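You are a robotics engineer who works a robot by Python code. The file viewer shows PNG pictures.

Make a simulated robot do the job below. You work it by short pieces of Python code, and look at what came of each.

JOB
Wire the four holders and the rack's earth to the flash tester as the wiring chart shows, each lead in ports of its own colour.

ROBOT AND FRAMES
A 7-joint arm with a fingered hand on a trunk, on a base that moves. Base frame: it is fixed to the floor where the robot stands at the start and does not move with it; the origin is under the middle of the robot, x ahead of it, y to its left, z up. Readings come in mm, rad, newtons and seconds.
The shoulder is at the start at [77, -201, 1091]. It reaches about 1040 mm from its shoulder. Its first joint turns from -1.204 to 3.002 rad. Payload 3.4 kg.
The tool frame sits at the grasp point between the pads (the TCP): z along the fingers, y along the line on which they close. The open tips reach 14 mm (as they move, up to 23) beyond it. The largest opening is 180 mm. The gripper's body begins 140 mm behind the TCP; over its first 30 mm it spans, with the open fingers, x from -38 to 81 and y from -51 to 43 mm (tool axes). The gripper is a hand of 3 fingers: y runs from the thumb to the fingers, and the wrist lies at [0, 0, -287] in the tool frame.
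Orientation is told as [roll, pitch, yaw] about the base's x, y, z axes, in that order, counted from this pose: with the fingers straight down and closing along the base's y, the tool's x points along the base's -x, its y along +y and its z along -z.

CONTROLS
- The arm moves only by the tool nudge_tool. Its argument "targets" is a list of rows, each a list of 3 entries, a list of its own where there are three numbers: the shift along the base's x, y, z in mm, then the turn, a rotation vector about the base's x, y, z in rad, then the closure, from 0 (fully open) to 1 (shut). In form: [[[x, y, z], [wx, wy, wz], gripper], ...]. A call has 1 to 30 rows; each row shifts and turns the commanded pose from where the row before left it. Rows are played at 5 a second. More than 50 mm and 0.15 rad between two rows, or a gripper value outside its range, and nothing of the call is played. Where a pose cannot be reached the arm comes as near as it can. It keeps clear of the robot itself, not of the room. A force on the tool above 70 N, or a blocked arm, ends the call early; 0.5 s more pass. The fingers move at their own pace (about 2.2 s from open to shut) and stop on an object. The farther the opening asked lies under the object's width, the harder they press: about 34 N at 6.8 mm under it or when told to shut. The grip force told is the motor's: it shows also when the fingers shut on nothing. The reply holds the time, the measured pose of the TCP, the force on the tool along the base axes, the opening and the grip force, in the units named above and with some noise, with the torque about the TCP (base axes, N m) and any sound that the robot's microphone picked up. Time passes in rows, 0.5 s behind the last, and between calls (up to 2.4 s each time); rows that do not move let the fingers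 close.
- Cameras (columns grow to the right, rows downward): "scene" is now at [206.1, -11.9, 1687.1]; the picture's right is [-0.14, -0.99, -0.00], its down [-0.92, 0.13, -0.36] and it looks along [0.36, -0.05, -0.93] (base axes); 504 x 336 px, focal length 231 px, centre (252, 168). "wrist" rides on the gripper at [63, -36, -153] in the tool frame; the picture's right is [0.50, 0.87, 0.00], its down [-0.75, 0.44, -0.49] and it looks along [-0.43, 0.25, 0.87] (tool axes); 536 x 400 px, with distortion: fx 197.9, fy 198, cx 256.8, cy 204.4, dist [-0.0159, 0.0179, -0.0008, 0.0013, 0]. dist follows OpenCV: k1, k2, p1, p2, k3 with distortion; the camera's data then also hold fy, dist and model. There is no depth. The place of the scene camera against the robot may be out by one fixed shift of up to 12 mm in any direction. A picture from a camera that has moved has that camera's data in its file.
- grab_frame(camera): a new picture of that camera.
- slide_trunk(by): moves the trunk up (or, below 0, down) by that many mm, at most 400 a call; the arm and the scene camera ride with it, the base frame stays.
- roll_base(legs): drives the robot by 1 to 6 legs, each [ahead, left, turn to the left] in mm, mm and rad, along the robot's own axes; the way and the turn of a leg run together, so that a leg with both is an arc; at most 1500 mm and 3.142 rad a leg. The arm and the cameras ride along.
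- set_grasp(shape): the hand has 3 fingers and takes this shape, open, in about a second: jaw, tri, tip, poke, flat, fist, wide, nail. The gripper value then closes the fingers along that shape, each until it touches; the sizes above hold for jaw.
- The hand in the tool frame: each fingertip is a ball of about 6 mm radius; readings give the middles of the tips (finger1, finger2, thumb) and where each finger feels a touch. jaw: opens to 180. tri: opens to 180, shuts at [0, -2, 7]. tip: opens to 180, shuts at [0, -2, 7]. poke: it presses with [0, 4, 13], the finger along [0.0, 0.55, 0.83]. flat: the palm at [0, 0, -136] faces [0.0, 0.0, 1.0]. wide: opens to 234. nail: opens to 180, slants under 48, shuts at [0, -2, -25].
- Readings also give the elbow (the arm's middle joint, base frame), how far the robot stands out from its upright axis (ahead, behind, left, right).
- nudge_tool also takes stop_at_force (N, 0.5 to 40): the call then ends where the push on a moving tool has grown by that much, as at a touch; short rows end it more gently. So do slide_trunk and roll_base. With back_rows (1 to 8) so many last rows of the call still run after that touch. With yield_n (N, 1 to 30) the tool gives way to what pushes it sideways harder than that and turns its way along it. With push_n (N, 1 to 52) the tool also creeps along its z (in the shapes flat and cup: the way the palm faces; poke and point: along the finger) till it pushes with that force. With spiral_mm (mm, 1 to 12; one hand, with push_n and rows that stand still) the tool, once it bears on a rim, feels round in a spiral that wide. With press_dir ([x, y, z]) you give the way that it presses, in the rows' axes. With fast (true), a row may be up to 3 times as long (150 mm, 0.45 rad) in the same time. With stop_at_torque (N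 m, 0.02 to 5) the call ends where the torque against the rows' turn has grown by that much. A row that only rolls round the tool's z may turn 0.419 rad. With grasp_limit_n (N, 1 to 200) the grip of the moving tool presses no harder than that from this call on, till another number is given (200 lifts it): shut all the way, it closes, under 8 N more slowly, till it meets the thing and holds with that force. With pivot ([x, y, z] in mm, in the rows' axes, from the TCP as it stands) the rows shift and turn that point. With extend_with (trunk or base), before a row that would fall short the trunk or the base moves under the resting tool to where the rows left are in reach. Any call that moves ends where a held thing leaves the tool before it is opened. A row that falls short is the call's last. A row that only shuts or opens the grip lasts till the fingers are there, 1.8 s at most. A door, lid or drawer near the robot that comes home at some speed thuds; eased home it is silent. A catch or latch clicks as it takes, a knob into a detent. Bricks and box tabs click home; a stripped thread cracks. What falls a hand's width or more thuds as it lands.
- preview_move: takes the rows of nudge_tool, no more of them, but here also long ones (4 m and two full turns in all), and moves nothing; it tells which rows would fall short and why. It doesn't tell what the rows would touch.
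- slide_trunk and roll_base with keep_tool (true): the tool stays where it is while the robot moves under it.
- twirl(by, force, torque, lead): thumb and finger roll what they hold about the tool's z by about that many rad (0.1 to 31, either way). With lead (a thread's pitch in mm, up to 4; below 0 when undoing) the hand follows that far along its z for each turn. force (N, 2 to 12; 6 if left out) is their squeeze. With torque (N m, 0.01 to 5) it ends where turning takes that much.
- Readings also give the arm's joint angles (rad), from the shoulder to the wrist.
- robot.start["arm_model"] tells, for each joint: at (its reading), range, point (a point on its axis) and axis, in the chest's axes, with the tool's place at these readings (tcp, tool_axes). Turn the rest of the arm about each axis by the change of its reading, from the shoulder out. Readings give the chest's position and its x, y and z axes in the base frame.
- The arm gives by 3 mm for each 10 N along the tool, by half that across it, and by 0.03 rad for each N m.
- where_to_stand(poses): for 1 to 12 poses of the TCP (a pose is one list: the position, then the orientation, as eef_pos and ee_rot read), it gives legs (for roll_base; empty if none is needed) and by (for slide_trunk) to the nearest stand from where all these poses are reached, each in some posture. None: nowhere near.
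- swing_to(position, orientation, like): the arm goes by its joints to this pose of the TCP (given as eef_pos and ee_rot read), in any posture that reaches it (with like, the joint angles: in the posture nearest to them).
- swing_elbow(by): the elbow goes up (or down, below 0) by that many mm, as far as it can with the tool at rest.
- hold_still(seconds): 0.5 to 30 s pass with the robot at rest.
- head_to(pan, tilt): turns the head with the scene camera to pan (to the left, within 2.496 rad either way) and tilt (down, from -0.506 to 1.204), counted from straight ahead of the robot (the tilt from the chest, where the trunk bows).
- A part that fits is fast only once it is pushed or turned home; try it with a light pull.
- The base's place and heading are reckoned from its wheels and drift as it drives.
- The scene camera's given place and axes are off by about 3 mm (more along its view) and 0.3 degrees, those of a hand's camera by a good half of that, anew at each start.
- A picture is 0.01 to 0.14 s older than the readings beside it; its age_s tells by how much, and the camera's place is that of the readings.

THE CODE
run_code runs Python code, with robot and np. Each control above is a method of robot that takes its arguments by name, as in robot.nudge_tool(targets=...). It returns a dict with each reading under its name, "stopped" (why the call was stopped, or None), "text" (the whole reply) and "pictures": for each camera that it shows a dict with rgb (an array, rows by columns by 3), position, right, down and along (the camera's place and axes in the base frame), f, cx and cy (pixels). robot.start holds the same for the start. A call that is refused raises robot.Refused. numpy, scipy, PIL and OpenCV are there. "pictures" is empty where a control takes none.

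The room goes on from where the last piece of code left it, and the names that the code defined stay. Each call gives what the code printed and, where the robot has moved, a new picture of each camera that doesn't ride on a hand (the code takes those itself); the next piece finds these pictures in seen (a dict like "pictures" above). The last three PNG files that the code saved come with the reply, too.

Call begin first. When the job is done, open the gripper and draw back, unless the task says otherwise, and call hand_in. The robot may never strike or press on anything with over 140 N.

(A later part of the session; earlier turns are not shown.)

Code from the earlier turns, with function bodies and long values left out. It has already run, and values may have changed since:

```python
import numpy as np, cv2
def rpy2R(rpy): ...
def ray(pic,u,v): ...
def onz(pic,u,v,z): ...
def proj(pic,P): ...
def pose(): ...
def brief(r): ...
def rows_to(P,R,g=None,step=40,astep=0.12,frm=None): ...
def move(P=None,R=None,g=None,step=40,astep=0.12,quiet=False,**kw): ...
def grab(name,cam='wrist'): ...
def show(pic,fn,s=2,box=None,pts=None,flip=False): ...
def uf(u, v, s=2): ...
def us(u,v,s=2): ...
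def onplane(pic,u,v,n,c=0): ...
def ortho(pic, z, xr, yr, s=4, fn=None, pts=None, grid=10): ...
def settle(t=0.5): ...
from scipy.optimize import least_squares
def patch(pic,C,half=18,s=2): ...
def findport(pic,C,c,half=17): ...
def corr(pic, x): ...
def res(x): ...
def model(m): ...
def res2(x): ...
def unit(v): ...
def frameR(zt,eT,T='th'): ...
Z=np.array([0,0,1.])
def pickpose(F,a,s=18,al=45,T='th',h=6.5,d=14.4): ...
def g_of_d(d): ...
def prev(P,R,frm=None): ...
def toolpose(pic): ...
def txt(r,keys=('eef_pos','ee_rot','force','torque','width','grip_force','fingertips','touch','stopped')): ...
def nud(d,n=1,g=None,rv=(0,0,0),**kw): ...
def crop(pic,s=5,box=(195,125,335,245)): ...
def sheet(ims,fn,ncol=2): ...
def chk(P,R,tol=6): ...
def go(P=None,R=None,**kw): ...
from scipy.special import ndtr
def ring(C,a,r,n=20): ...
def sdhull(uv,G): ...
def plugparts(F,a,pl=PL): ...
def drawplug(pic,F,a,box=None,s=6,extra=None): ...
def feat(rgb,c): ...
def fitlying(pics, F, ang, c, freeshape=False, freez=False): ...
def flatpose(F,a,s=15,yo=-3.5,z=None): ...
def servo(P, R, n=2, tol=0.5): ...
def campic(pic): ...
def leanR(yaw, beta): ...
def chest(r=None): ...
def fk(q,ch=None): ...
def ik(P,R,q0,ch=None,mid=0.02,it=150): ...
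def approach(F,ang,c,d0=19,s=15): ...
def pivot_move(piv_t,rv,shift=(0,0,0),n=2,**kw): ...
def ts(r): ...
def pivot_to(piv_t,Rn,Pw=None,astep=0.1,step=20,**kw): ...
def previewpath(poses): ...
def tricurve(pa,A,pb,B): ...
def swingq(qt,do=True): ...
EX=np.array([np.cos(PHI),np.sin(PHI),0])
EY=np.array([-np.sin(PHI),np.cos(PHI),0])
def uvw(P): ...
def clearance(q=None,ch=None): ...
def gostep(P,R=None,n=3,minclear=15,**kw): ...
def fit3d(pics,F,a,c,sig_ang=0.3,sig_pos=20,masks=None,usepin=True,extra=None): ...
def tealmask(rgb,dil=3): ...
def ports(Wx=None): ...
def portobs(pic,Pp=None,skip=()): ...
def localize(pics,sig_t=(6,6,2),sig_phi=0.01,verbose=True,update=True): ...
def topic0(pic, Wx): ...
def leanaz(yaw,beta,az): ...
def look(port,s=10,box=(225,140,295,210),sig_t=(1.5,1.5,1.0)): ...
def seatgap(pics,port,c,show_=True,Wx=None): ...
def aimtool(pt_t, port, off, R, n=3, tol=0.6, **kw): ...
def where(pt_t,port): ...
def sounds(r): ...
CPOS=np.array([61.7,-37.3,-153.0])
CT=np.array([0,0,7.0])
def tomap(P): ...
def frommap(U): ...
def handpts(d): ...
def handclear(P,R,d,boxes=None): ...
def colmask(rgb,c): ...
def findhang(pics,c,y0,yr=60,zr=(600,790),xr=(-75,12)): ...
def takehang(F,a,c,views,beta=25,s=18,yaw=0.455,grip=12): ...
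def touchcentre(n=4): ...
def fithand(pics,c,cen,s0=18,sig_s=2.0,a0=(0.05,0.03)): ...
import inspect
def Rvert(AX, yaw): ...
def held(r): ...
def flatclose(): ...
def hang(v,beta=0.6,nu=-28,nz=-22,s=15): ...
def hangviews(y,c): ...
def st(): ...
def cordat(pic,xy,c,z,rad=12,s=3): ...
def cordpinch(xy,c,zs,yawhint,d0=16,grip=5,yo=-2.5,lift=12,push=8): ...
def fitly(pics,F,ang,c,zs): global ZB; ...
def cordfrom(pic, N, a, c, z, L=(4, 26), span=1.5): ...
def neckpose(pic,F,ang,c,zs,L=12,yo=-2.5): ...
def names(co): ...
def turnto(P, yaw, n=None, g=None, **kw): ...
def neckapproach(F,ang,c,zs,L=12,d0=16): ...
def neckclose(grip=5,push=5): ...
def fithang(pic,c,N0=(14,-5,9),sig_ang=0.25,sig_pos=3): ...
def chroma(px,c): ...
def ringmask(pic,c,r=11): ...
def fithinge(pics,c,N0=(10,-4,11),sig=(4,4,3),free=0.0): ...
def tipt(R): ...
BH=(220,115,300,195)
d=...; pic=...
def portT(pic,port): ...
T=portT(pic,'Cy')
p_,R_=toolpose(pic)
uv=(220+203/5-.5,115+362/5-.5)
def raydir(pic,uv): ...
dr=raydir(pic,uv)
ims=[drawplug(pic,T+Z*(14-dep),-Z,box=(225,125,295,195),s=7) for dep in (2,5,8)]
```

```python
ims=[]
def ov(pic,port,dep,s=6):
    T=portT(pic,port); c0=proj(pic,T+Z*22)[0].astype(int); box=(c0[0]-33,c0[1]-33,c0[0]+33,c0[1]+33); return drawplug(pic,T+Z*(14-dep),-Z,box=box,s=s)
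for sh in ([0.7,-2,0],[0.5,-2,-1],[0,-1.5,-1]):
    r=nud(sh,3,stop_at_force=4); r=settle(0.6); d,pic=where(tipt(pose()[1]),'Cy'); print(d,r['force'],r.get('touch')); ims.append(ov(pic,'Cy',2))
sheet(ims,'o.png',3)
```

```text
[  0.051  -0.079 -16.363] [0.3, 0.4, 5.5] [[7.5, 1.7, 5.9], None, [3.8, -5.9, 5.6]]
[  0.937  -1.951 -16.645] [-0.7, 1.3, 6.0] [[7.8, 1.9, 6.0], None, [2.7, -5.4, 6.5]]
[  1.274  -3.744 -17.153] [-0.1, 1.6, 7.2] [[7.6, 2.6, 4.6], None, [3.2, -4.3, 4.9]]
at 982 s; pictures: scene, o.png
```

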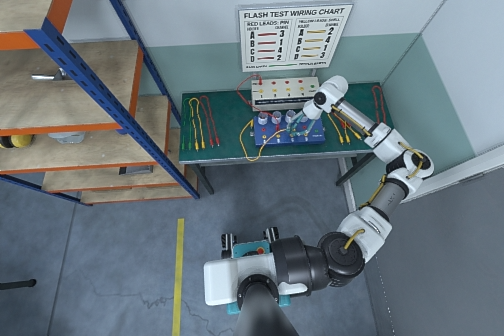

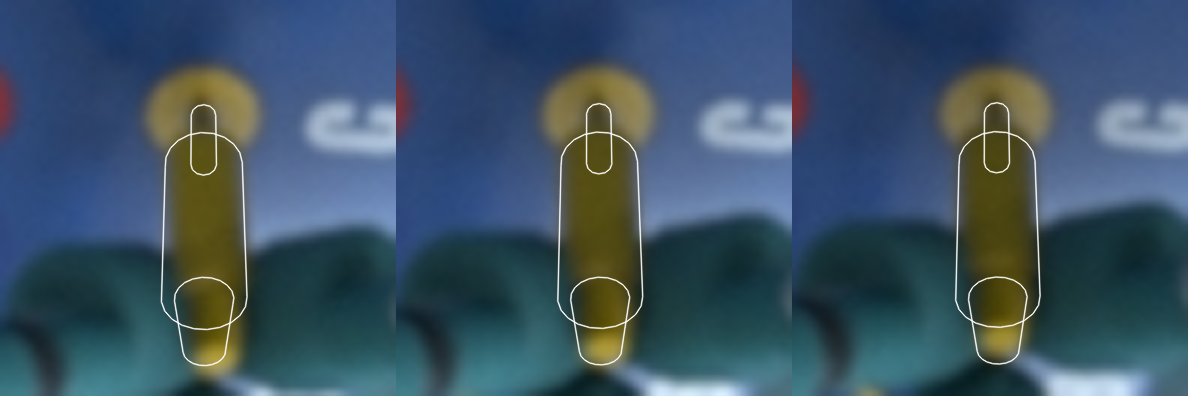

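```python
r=nud([-0.5,1.5,9],5); r=settle(0.6); d,pic=where(tipt(pose()[1]),'Cy'); print(d,r['force']); ims=[ov(pic,'Cy',2)]
def swingabout(Q,dyaw,n=None):
    P,R=pose(); n=n or int(np.ceil(abs(dyaw)/0.08)); return pivot_move(R.T@(Q-P),[0,0,dyaw],n=n)
for k in range(2):
    r=swingabout(T+Z*50,-0.55); r=settle(0.6); d,pic=where(tipt(pose()[1]),'Cy'); print(d,r['force']); ims.append(ov(pic,'Cy',2))
sheet(ims,'o.png',3); st(); show(pic,'a.png',2,flip=True)
```

```text
[  0.276  -3.068 -11.339] [-0.1, -0.5, -1.0]
[ -0.993  -2.348 -12.227] [0.1, -0.2, 0.2]
[ -2.809  -1.268 -11.325] [-0.3, -0.6, -0.4]
tcp [464.6, -69.5, 892.5] [0.21, -0.338, -0.08] elbow [70.2, -338.1, 1168.0] q [1.229, 1.148, -1.351, 2.093, 1.185, -1.178, -0.564] chest [-117.3, 194.0, 1231.4] base [-132.0, 198.7, -0.008] out [632.0, 288.0, 270.0, 621.0] clr (139, 'rack', 4) F [-0.3, -0.6, -0.4]
at 989 s; pictures: scene, o.png, a.png
```

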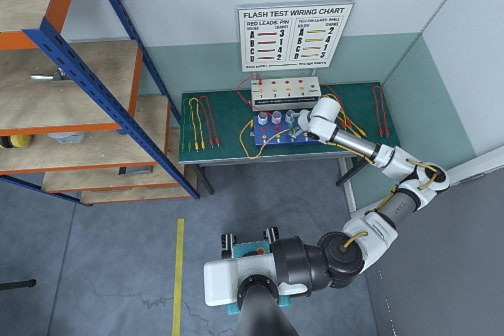

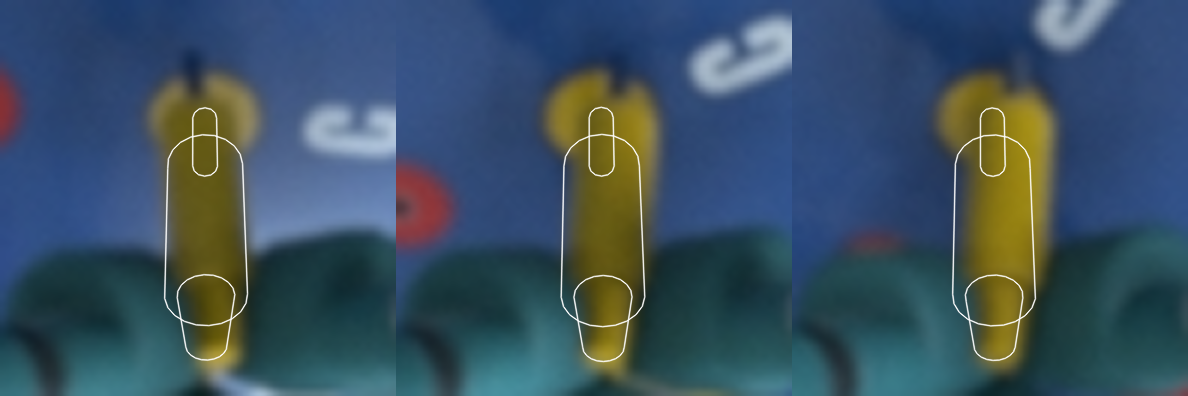

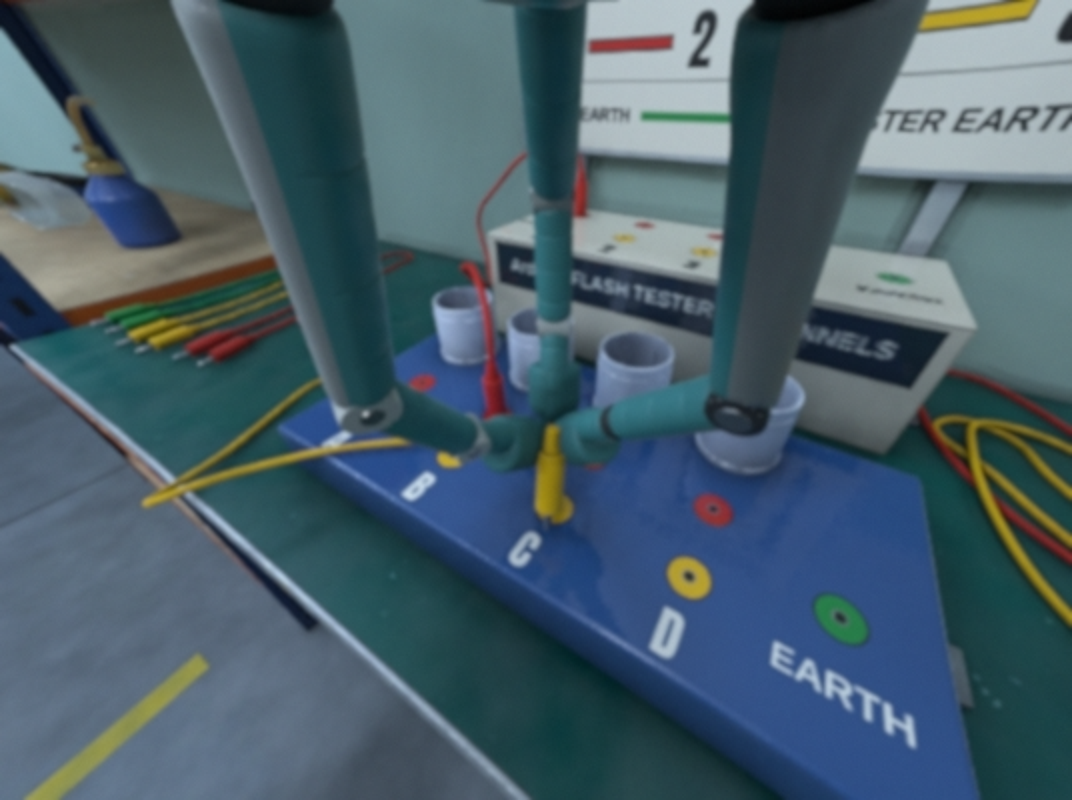

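```python
r=nud([0,0,20],4); ims=[]; HP=[]
for b in (0.4,0.15,0.55):
    gostep(T+Z*75-EX*15-EY*25,leanaz(0.6,b,-np.pi/2-0.45),n=1,step=10,astep=0.06); r=settle(1.2); pic=grab('q'); HP.append(pic); ims.append(crop(pic,6,BH)); ts(r)
sheet(ims,'o.png',3)
```

```text
F [-0.1, 0.2, 0.4] w 0.3 gf 3.2 tips [[6, 5, 8], [-6, 4, 7], [-1, -5, 8]] touch None 
F [-0.3, -0.2, -0.7] w 0.3 gf 2.7 tips [[6, 5, 8], [-6, 4, 7], [-1, -5, 8]] touch None 
F [0.4, 1.0, -0.2] w 0.3 gf 3.1 tips [[6, 5, 8], [-6, 4, 7], [-1, -5, 8]] touch None
at 1001 s; pictures: scene, o.png
```

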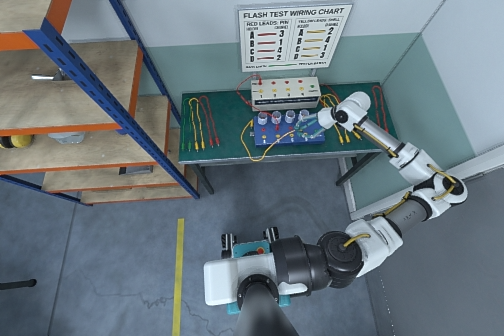

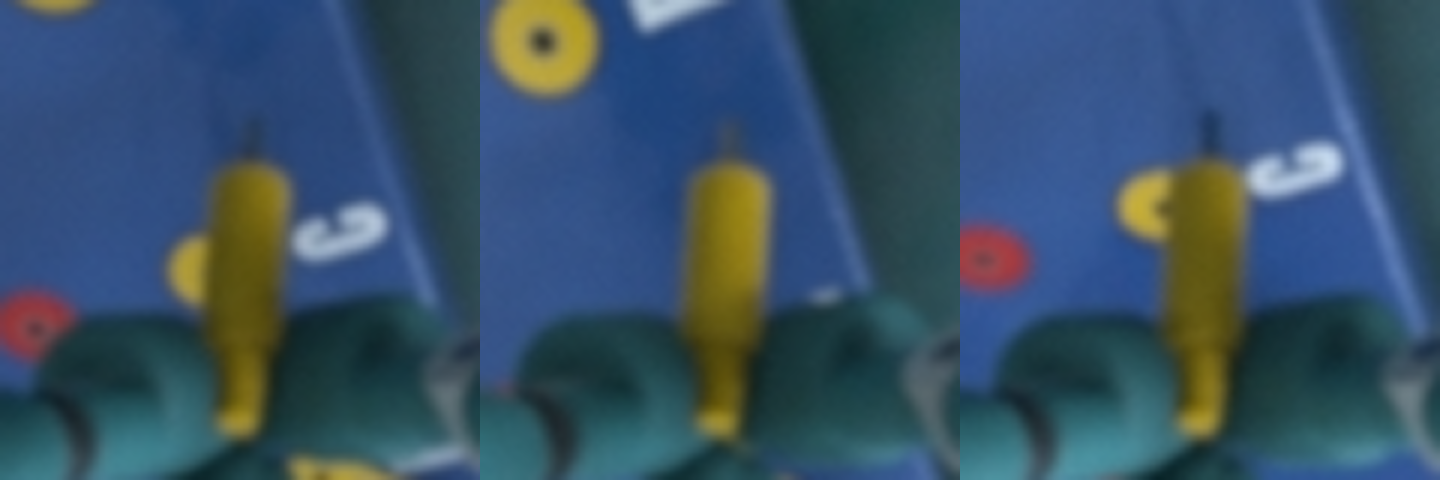

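```python
def fitheld(pics,c,N0,a0,sigN=(3,3,2),siga=0.2,plumb=False,show_s=5,wch=0.5):
    # pose of the plug in the tool frame (hinge N, axis a); with plumb the axis is straight down in every picture
    N0=np.array(N0,float); a0=unit(a0); u=unit(np.cross(a0,[0.5,0.866,0.0])); v=np.cross(a0,u); x=np.r_[N0,0,0]; TP=[toolpose(p_) for p_ in pics]
    def get(x,k):
        p_,R_=TP[k]; N=p_+R_@x[:3]; a=unit([x[3],x[4],-1]) if plumb else R_@unit(a0+x[3]*u+x[4]*v); return N+40*a,a
    MS=[(ringmask(p_,c),~tealmask(p_['rgb'],2)) for p_ in pics]
    for it in range(3):
        D=[]
        for k,pic in enumerate(pics):
            F,a=get(x,k); uv=proj(pic,np.vstack([ring(F+a*17,a,6),ring(F+a*3,a,10.5),ring(F-a*30,a,10.5),ring(F-a*46,a,6)]))
            lo=uv.min(0).astype(int);hi=uv.max(0).astype(int)+2
            U,V=np.meshgrid(np.arange(lo[0],hi[0]),np.arange(lo[1],hi[1]));Gd=np.stack([U.ravel(),V.ravel()],1).astype(float)
            Gd=Gd[sdhull(uv,Gd)<0]; ii=Gd[:,1].astype(int),Gd[:,0].astype(int); Gd=Gd[MS[k][0][ii]]; ii=Gd[:,1].astype(int),Gd[:,0].astype(int); px=pic['rgb'][ii].astype(float)
            front=Gd[:,1]<162
            f=chroma(px,c)/(px.sum(1)+30)*200
            D.append((pic,Gd,px[:,2] if c!='g' else px[:,0]+px[:,2],front,f,(Gd[:,1]-Gd[:,1].mean())/20,(Gd[:,0]-Gd[:,0].mean())/10))
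        def rs(x):
            out=[]
            for k,(pic,Gd,b,front,f,vv,uu) in enumerate(D):
                F,a=get(x,k); parts=plugparts(F,a); nk=np.vstack([ring(F-a*30,a,3.6),ring(F-a*40,a,3.2),ring(F-a*42,a,2.0)])
                cb,ct,cp=[ndtr(-sdhull(proj(pic,p_),Gd)/1.15) for p_ in (parts[0],nk,parts[2])]; ct=ct*(1-cb); cp=cp*(1-cb); bg=1-cb
                A=np.stack([bg,bg*vv,bg*uu,cb,cp],1)[front]; kk=np.linalg.lstsq(A,b[front],rcond=None)[0]; out.append((A@kk-b[front])/max(abs(kk[0]-kk[3]),30)*10)
                m=~front; A=np.stack([np.ones(len(Gd)),cb,ct],1)[m]; kk=np.linalg.lstsq(A,f[m],rcond=None)[0]; out.append((A@kk-f[m])/max(abs(kk[1]),25)*10*wch)
            return np.concatenate(out+[(x[:3]-N0)/np.array(sigN),x[3:]/siga])
        sol=least_squares(rs,x,loss='soft_l1',x_scale=[1,1,1,.03,.03]); x=sol.x
    at=None if plumb else unit(a0+x[3]*u+x[4]*v)
    return x[:3],at,float(np.sqrt(np.mean(sol.fun**2))),[drawplug(p_,*get(x,k),s=show_s) for k,p_ in enumerate(pics)]
for sz in (0.02,3):
    Nt,at,e,ims=fitheld(HP,'y',(5,-1,-1),(0.5,-0.25,0.82),sigN=(3,3,sz)); print(Nt,at,round(e,2),'tip',Nt+54*at,'lean',np.arccos(at[2]))
sheet(ims,'o.png',3)
```

```text
[ 5.305 -1.477 -0.993] [ 0.505 -0.263  0.822] 0.88 tip [ 32.589 -15.662  43.396] lean 0.6058586781179406
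[ 0.752  1.336 11.537] [ 0.584 -0.304  0.753] 0.85 tip [ 32.275 -15.065  52.198] lean 0.7182231876911831
at 1001 s; pictures: o.png
```

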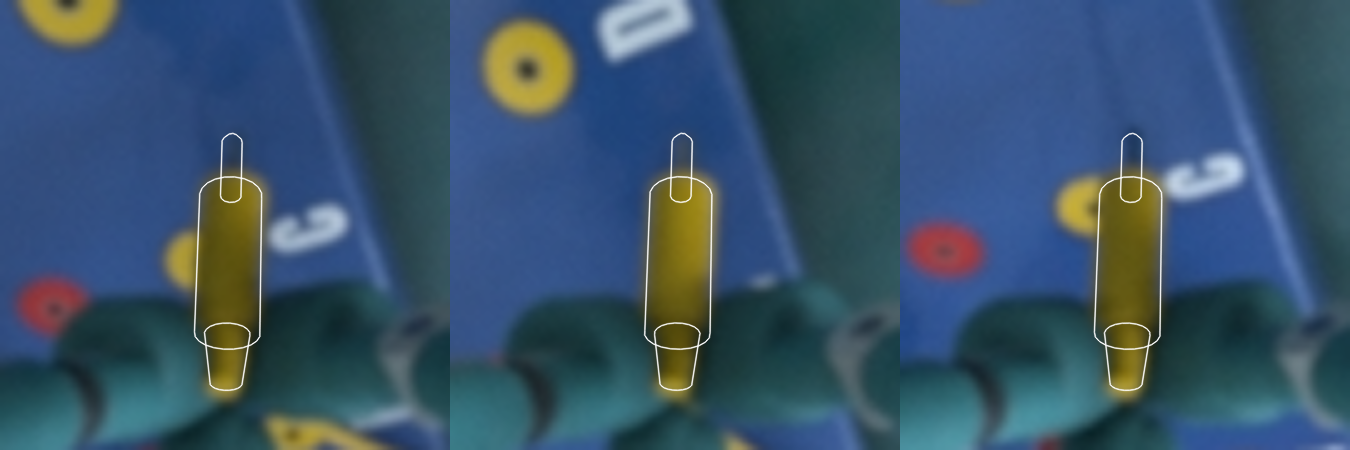

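```python
Nt,at,e,ims=fitheld(HP,'y',(5,-1,-1),(0.5,-0.25,0.82),sigN=(3,3,0.02)); TIP=Nt+54*at; AX=at
Ri=Rvert(AX,0.9); T=ports()['Cy']; off=-EY*22+EX*2
gostep(T+off+Z*8-Ri@TIP,Ri,n=1,step=10,astep=0.06)
d,pic=aimtool(TIP,'Cy',off+Z*3,Ri,n=2); ims=[crop(pic,5,BH)]
rows=[]
for i in range(7):
    r=nud([0,0,-1.3],2); r=settle(1.0); d,pic=where(TIP,'Cy'); print((d-off).round(2),r['force']); rows.append([d[2],r['force'][2]]); ims.append(crop(pic,5,BH))
    if r['force'][2]>2.5: break
sheet(ims,'o.png',4)
```

```text
[-0.76  0.06  0.81] [0.3, 0.7, 0.0]
[-1.75 -1.07 -0.33] [0.4, 0.2, -0.1]
[-0.98 -0.6  -2.13] [0.1, 0.1, -0.8]
[-0.75 -0.58 -3.16] [0.2, 0.1, 1.4]
[-1.48  0.64 -4.11] [-0.5, 0.4, 1.3]
[-1.18  0.75 -5.36] [-0.2, 0.3, 4.0]
at 1014 s; pictures: scene, o.png
```

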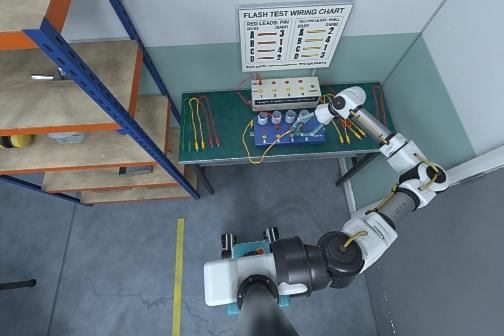

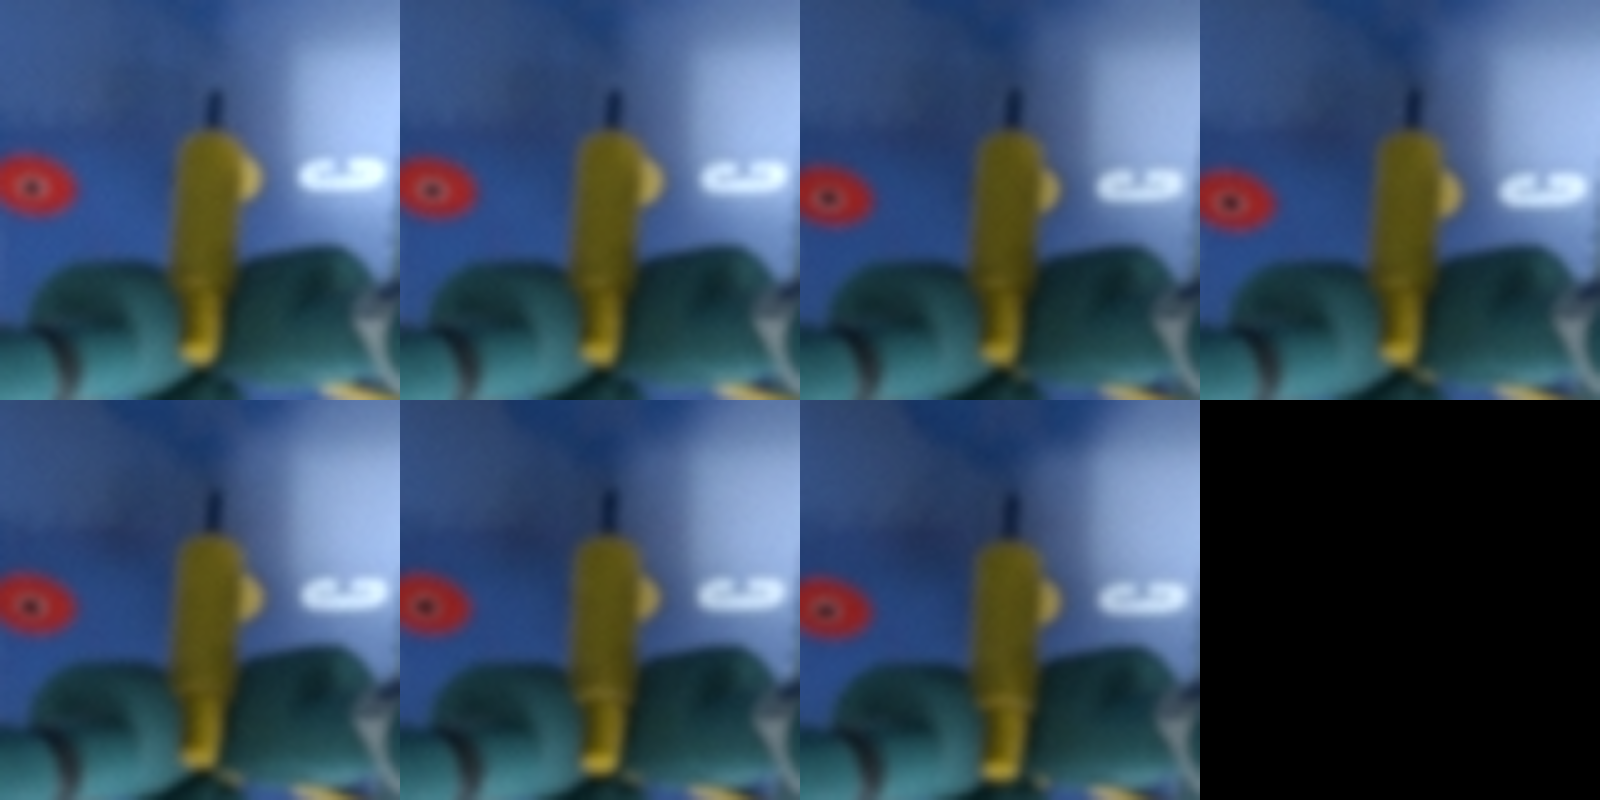

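```python
def fixtip(TIP,R,dz):
    rt=unit(TIP-CPOS); return TIP-rt*dz/(-(R@rt)[2])
TIP=fixtip(TIP,Ri,1.3); print(TIP)
nud([0,0,13],4)
d,pic=aimtool(TIP,'Cy',Z*3,Ri,n=4,tol=0.4); print(d); ims=[crop(pic,5,BH)]
for i in range(7):
    r=nud([-d[0]*.7,-d[1]*.7,-1.8],2); r=settle(1.0); d,pic=where(TIP,'Cy'); print(d.round(2),r['force']); ims.append(crop(pic,5,BH))
    if r['force'][2]>4: break
sheet(ims,'o.png',4)
```

```text
[ 32.857 -15.862  41.585]
[-0.158  0.248 -0.401]
[-0.84  1.5   1.72] [0.4, 0.8, -0.7]
[-0.46  0.45 -0.28] [-0.3, 0.4, -1.0]
[-0.05  0.62 -2.3 ] [-0.2, -0.1, -0.2]
[ 0.34  0.01 -4.45] [0.4, 0.5, 0.9]
[ 0.35 -0.81 -5.41] [-0.5, 0.9, 1.7]
[-0.23 -0.36 -6.35] [0.5, 1.1, 2.3]
[ 0.28 -0.42 -7.14] [0.1, 1.0, 3.9]
at 1030 s; pictures: scene, o.png
```

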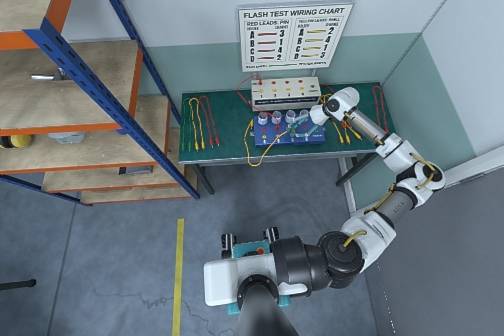

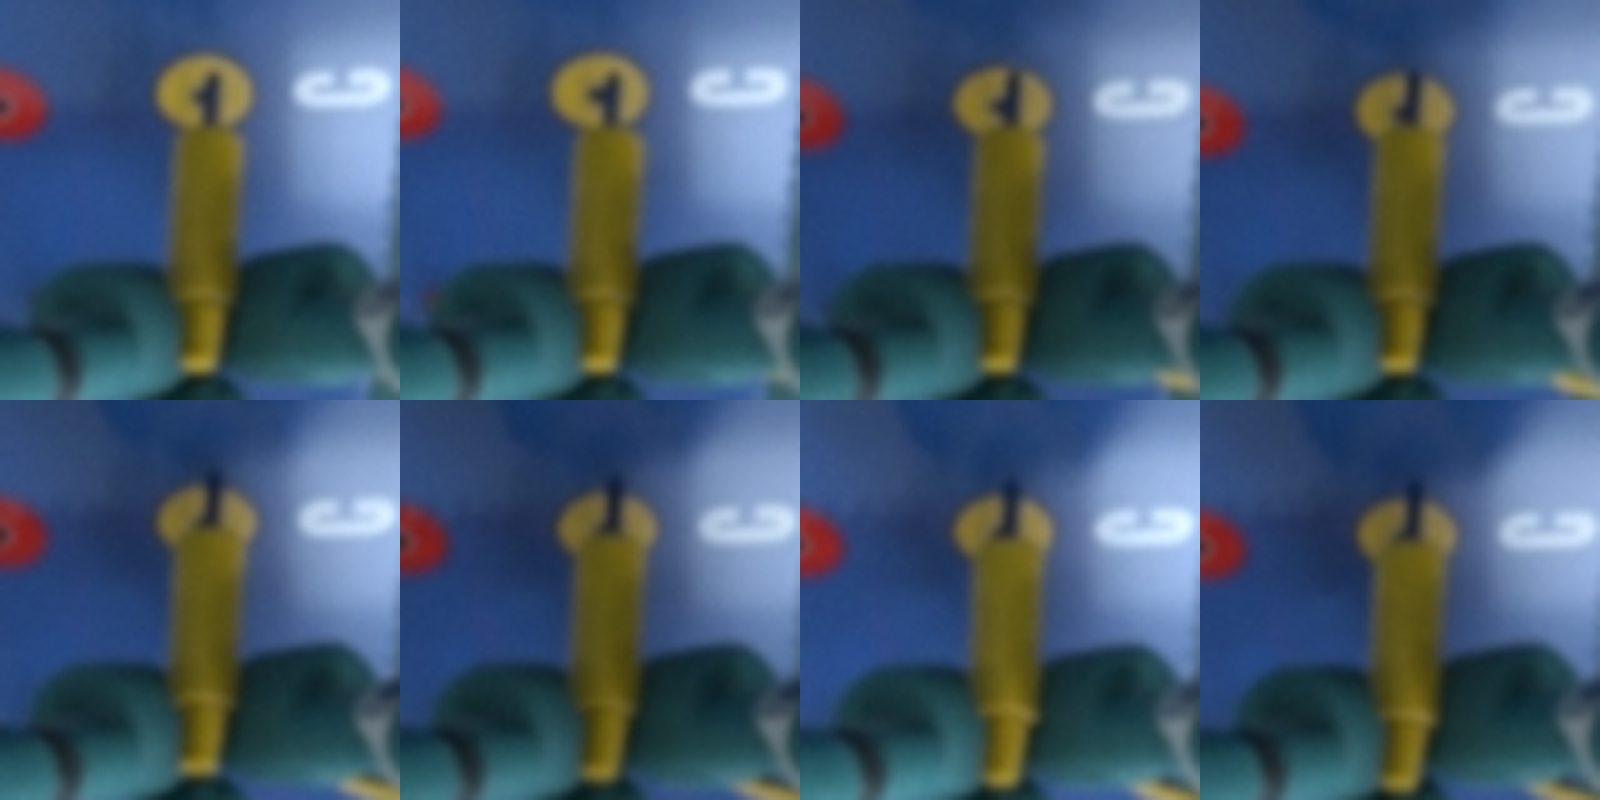

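```python
r=nud([0,0,12],4); ts(r)
gostep(pose()[0]+[-5,-20,15],Ri,n=1); settle(0.5); pic=grab('q')
Nt,at,e,ims=fitheld([pic],'y',(4,-1,-2.5),at,sigN=(3,3,0.02)); print(Nt,at,round(e,2),'tip',Nt+54*at,'lean',np.arccos(at[2]))
ims.append(crop(pic,5,(215,110,305,200))); sheet(ims,'o.png',2); show(pic,'a.png',2,flip=True)
```

```text
F [0.0, -0.3, -0.6] w 0.3 gf 2.6 tips [[8, 5, 8], [-5, 4, 7], [0, -5, 7]] touch None 
[ 3.854 -0.394 -2.498] [ 0.57  -0.328  0.753] 0.69 tip [ 34.639 -18.08   38.19 ] lean 0.7174594182452327
at 1033 s; pictures: scene, o.png, a.png
```

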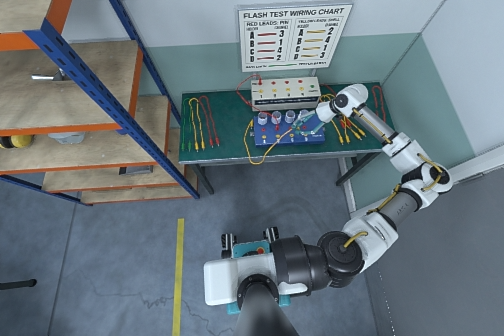

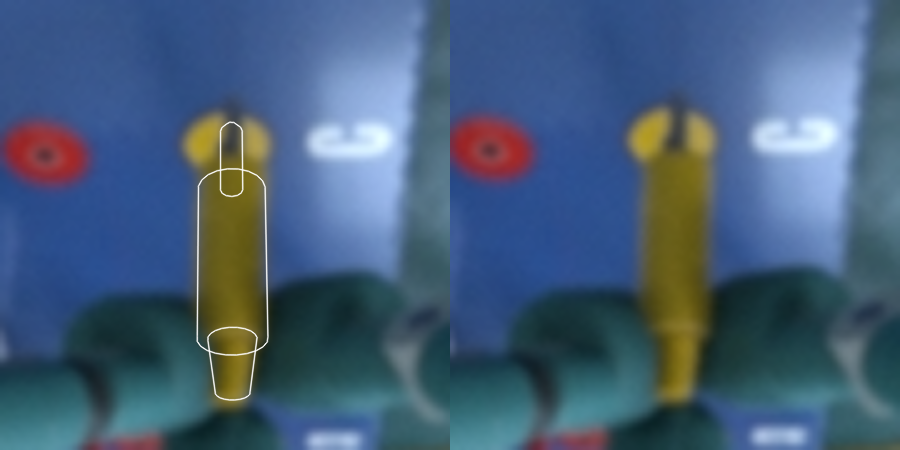

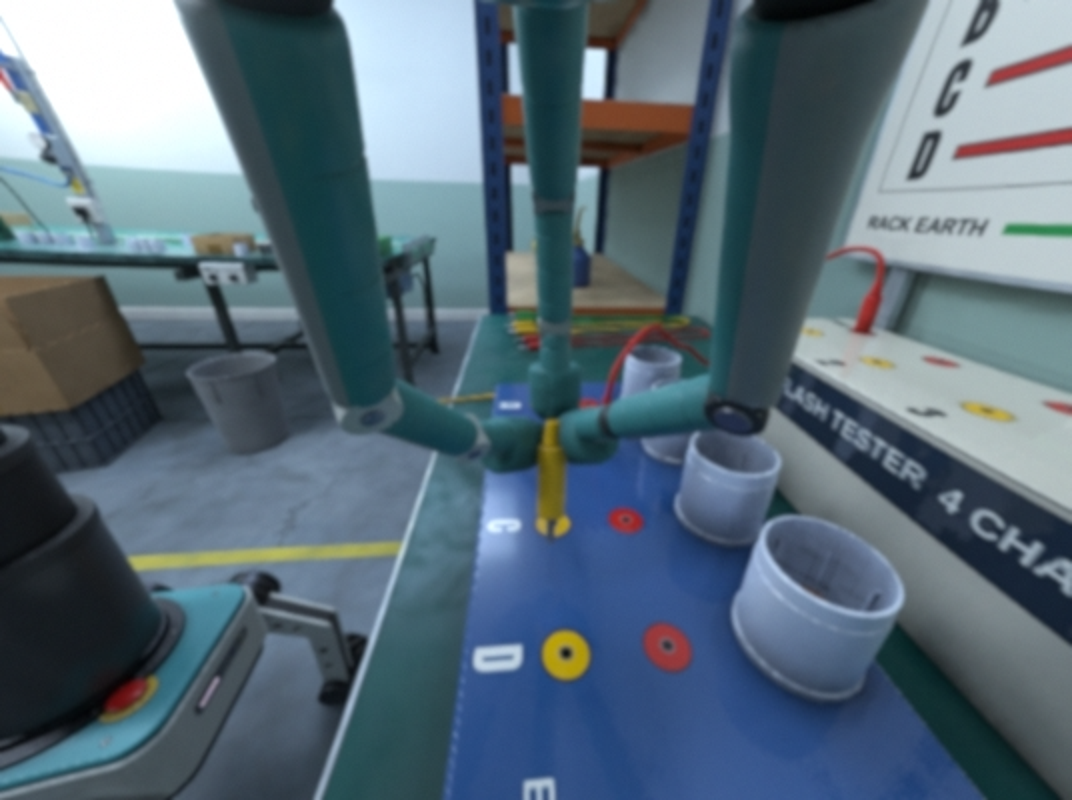

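```python
p_,R_=toolpose(pic); dr=raydir(pic,(259.9,130.9)); zc=(p_+R_@TIP)[2]+5; C=pic['position']+dr*(zc-pic['position'][2])/dr[2]; Ct=R_.T@(C-p_); print(Ct,'axis',R_@unit(Ct-Nt),np.linalg.norm(Ct-Nt))
TIP=Ct+R_.T@(-2*Z)
d,pic=aimtool(TIP,'Cy',Z*5,Ri,n=1,tol=0.4)
d,pic=aimtool(TIP,'Cy',Z*2.5,Ri,n=4,tol=0.4); print(d); ims=[crop(pic,5,BH)]
for i in range(5):
    r=nud([-d[0]*.7,-d[1]*.7,-1.8],2); r=settle(1.0); d,pic=where(TIP,'Cy'); print(d.round(2),r['force']); ims.append(crop(pic,5,BH))
    if r['force'][2]>1.2: break
sheet(ims,'o.png',3)
```

```text
[ 37.696 -19.857  31.254] axis [-0.012 -0.251 -0.968] 51.606695190136506
[ 0.379  0.068 -0.441]
[ 0.05 -0.48  1.12] [-0.1, 0.2, -0.2]
[-0.43  0.34 -2.47] [0.7, -0.3, -0.1]
[-0.39 -0.67 -4.06] [-0.1, 0.5, 2.2]
at 1041 s; pictures: scene, o.png
```

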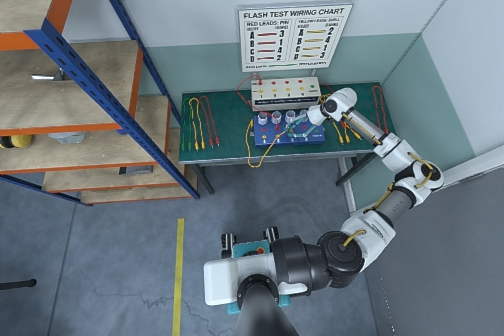

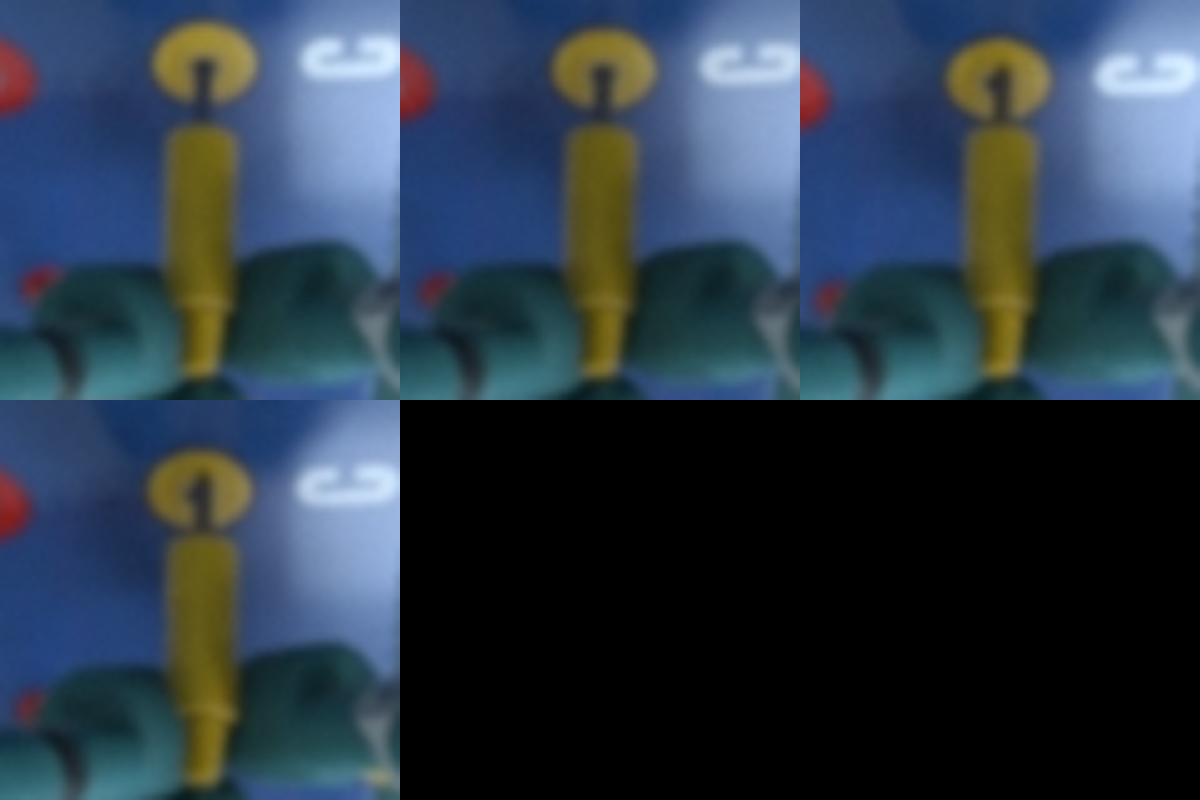

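```python
p_,R_=toolpose(pic); away=unit((portT(pic,'Cy')-pic['position'])*[1,1,0]); rgt=unit(np.array(pic['right'])*[1,1,0])
TIP=TIP+R_.T@(-away*3.9+rgt*0.6+Z*2.3)
nud([0,0,6],3)
d,pic=aimtool(TIP,'Cy',Z*2.0,Ri,n=4,tol=0.4); print(d); ims=[crop(pic,5,BH)]
for i in range(5):
    r=nud([-d[0]*.7,-d[1]*.7,-1.5],2); r=settle(1.0); d,pic=where(TIP,'Cy'); print(d.round(2),r['force']); ims.append(crop(pic,5,BH))
    if r['force'][2]>1.2: break
sheet(ims,'o.png',3)
```

```text
[ 0.274 -0.505  0.11 ]
[0.18 0.56 0.79] [-0.4, -0.4, 0.0]
[-0.42  0.72 -0.97] [0.5, -0.5, -0.7]
[-0.84 -0.17 -2.62] [-0.6, 0.3, 1.2]
[-0.66 -0.11 -3.6 ] [0.7, 0.6, 3.5]
at 1052 s; pictures: scene, o.png
```

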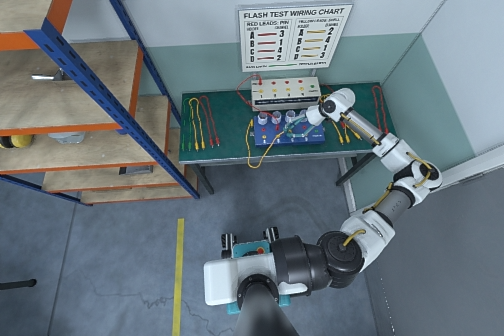

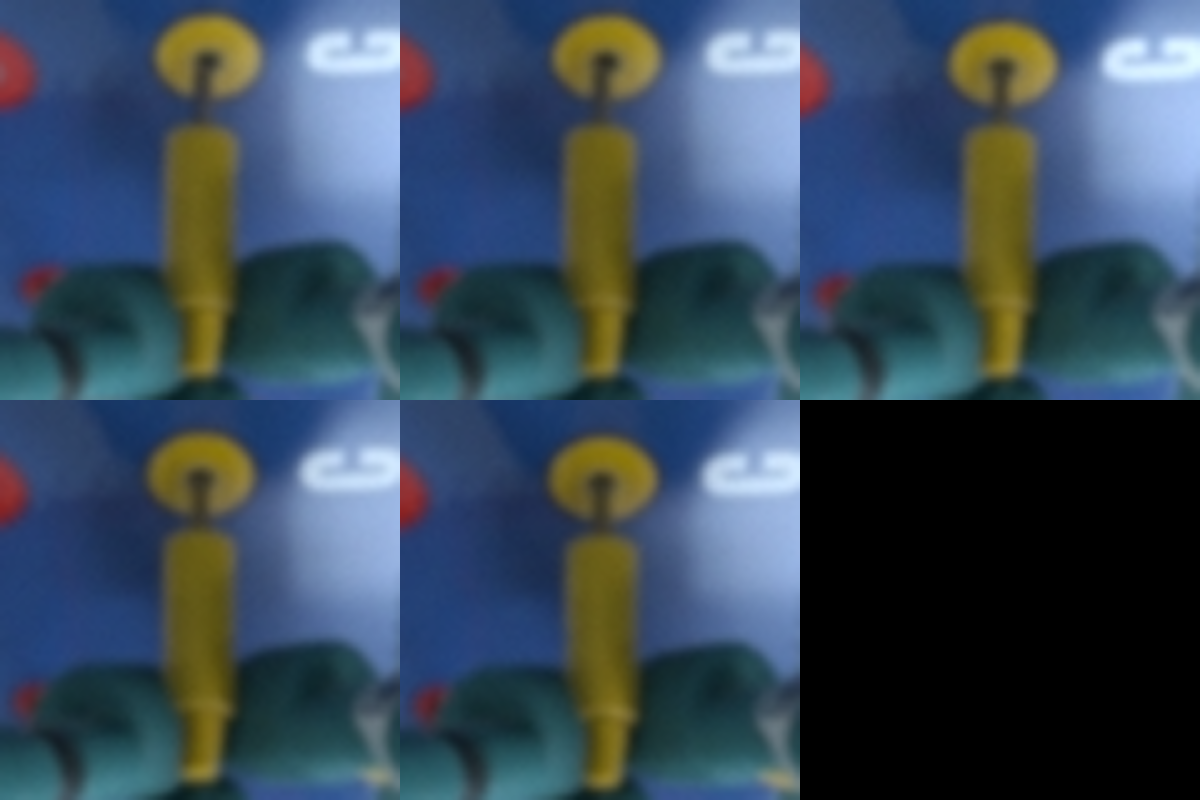

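```python
def hingeoff(pic,port,Nt):
    p_,R_=toolpose(pic); return p_+R_@Nt-portT(pic,port)
print(hingeoff(pic,'Cy',Nt)); ims=[]
for i in range(8):
    h=hingeoff(pic,'Cy',Nt); dxy=-h[:2]; n_=np.linalg.norm(dxy); 
    if n_>3.5: dxy*=3.5/n_
    dz=np.clip((r['force'][2]-2.5)*0.8,-2,1.5)
    r=nud([*dxy,dz],3); r=settle(0.7); pic=grab('q'); print(hingeoff(pic,'Cy',Nt).round(1),r['force']); ims.append(crop(pic,5,BH))
    if n_<1.2: break
sheet(ims,'o.png',4)
```

```text
[ 1.216 16.529 46.063]
[ 1.4 13.  46.8] [0.7, 1.0, 2.2]
[ 1.  10.4 46.8] [0.5, 1.1, 2.7]
[ 1.   6.5 46.5] [0.3, 1.7, 2.7]
[ 0.5  2.1 46.7] [-0.9, 0.8, 3.4]
[ 0.2  0.1 46.9] [0.2, 1.1, 2.6]
[-1.5  0.6 47. ] [0.2, 0.6, 1.6]
at 1062 s; pictures: scene, o.png
```

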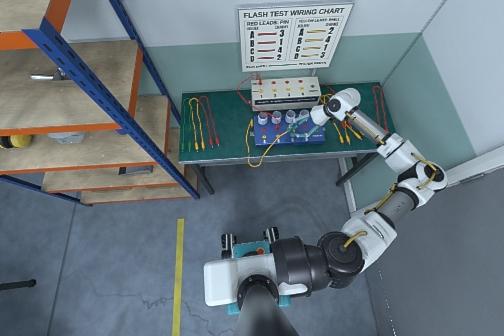

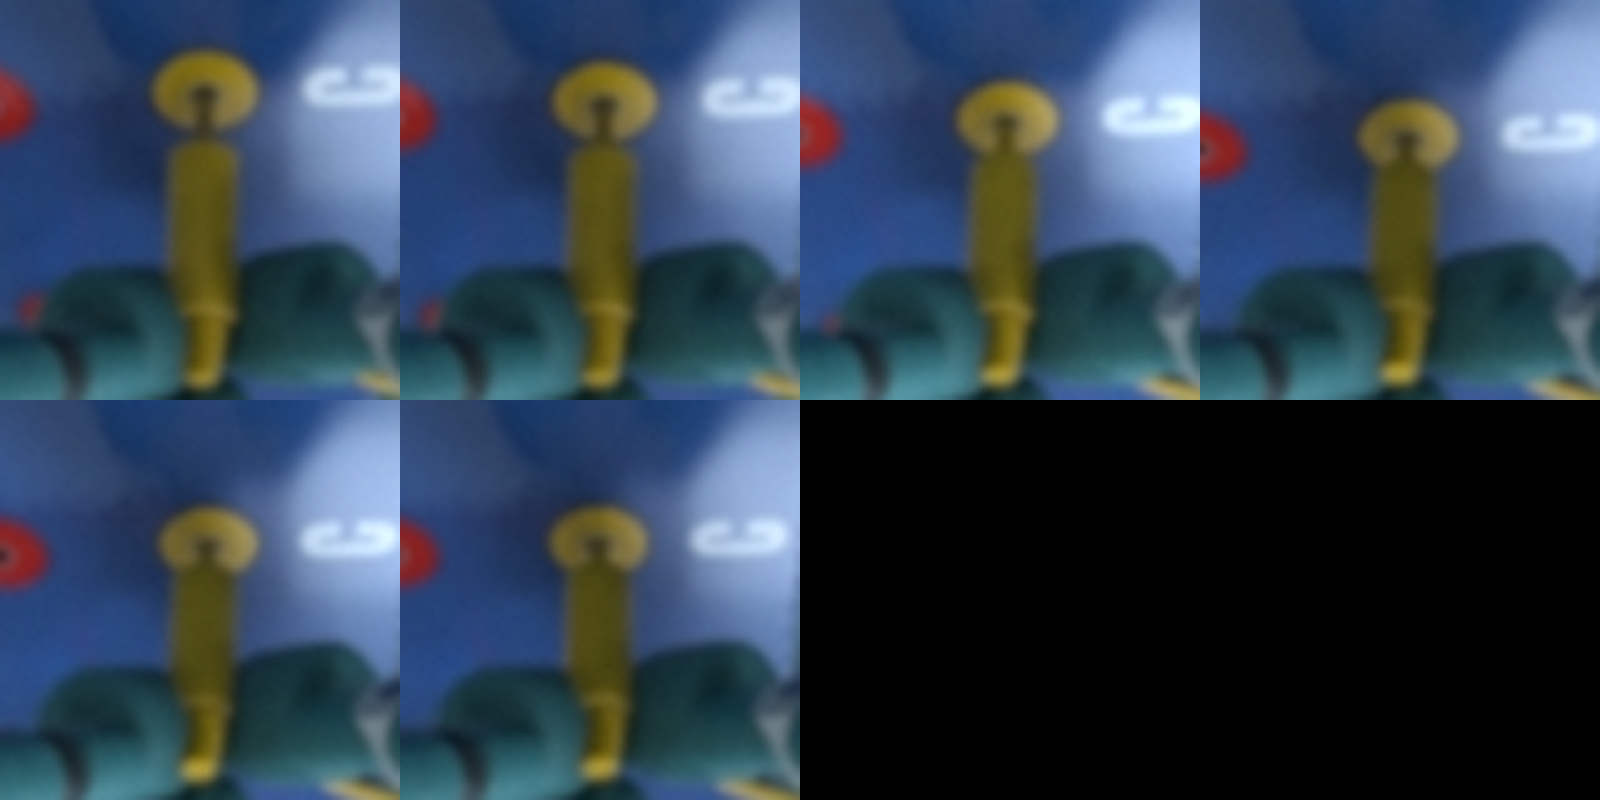

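```python
ims=[ov(pic,'Cy',5)]
for i in range(5):
    h=hingeoff(pic,'Cy',Nt); r=nud([-h[0]*.6,-h[1]*.6,-2],3,stop_at_force=4); r=settle(0.7); pic=grab('q'); print(hingeoff(pic,'Cy',Nt).round(1),r['force'],r.get('touch')); ims.append(ov(pic,'Cy',8))
    if r['force'][2]>6.5: break
sheet(ims,'o.png',3)
```

```text
[ 0.1  1.  46.2] [-0.1, 1.0, 3.1] [[9.5, 2.0, 5.3], None, None]
[ 0.9 -0.6 43.7] [0.0, 1.5, 3.7] [[8.8, 1.6, 5.2], None, None]
[ 0.2 -0.4 43.2] [-0.3, 2.2, 4.7] [[8.9, 1.8, 5.9], None, None]
[ 0.2  1.1 41.4] [-0.4, 0.9, 7.7] [[8.5, 1.9, 6.3], None, None]
at 1069 s; pictures: scene, o.png
```

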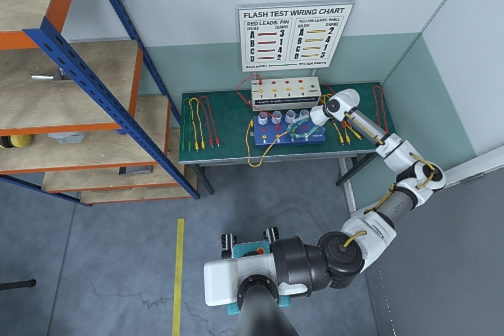

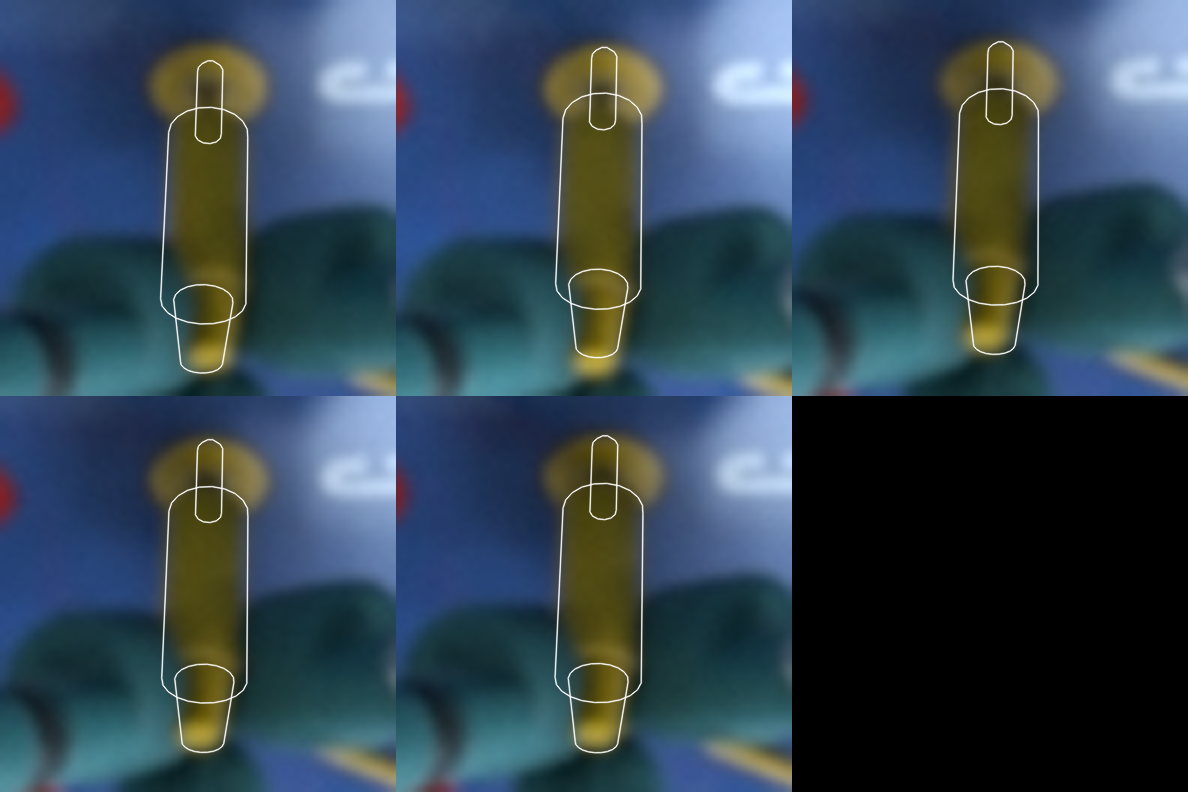

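```python
r=nud([0,0,4.5],3); r=nud([0,0,0],3,g=g_of_d(15)); print(r['force']); ims=[crop(grab('q'),5,BH)]
r=nud([0,0,0],3,g=g_of_d(23)); r=settle(0.5); pic=grab('q'); ims.append(ov(pic,'Cy',8,s=6)); ims[-1]=cv2.resize(ims[-1],(400,400))
T=portT(pic,'Cy'); Ru=rpy2R([0,0,0.9])
r=pivot_to(CT,leanaz(0.9,0.3,-np.pi/2-0.15),T+Z*46,astep=0.06,step=3,stop_at_force=3); print(r['force'],r['stopped']); ims.append(crop(grab('q'),5,(220,135,300,215)))
r=pivot_to(CT,Ru,T+Z*46,astep=0.06,step=3,stop_at_force=3); print(r['force'],r['stopped']); pic=grab('q'); ims.append(crop(pic,5,(220,135,300,215)))
sheet(ims,'o.png',4); show(pic,'a.png',2,flip=True)
```

```text
[0.2, 0.3, 0.1]
[0.7, -0.1, 0.4] None
[-0.6, 0.4, 0.4] None
at 1077 s; pictures: scene, o.png, a.png
```

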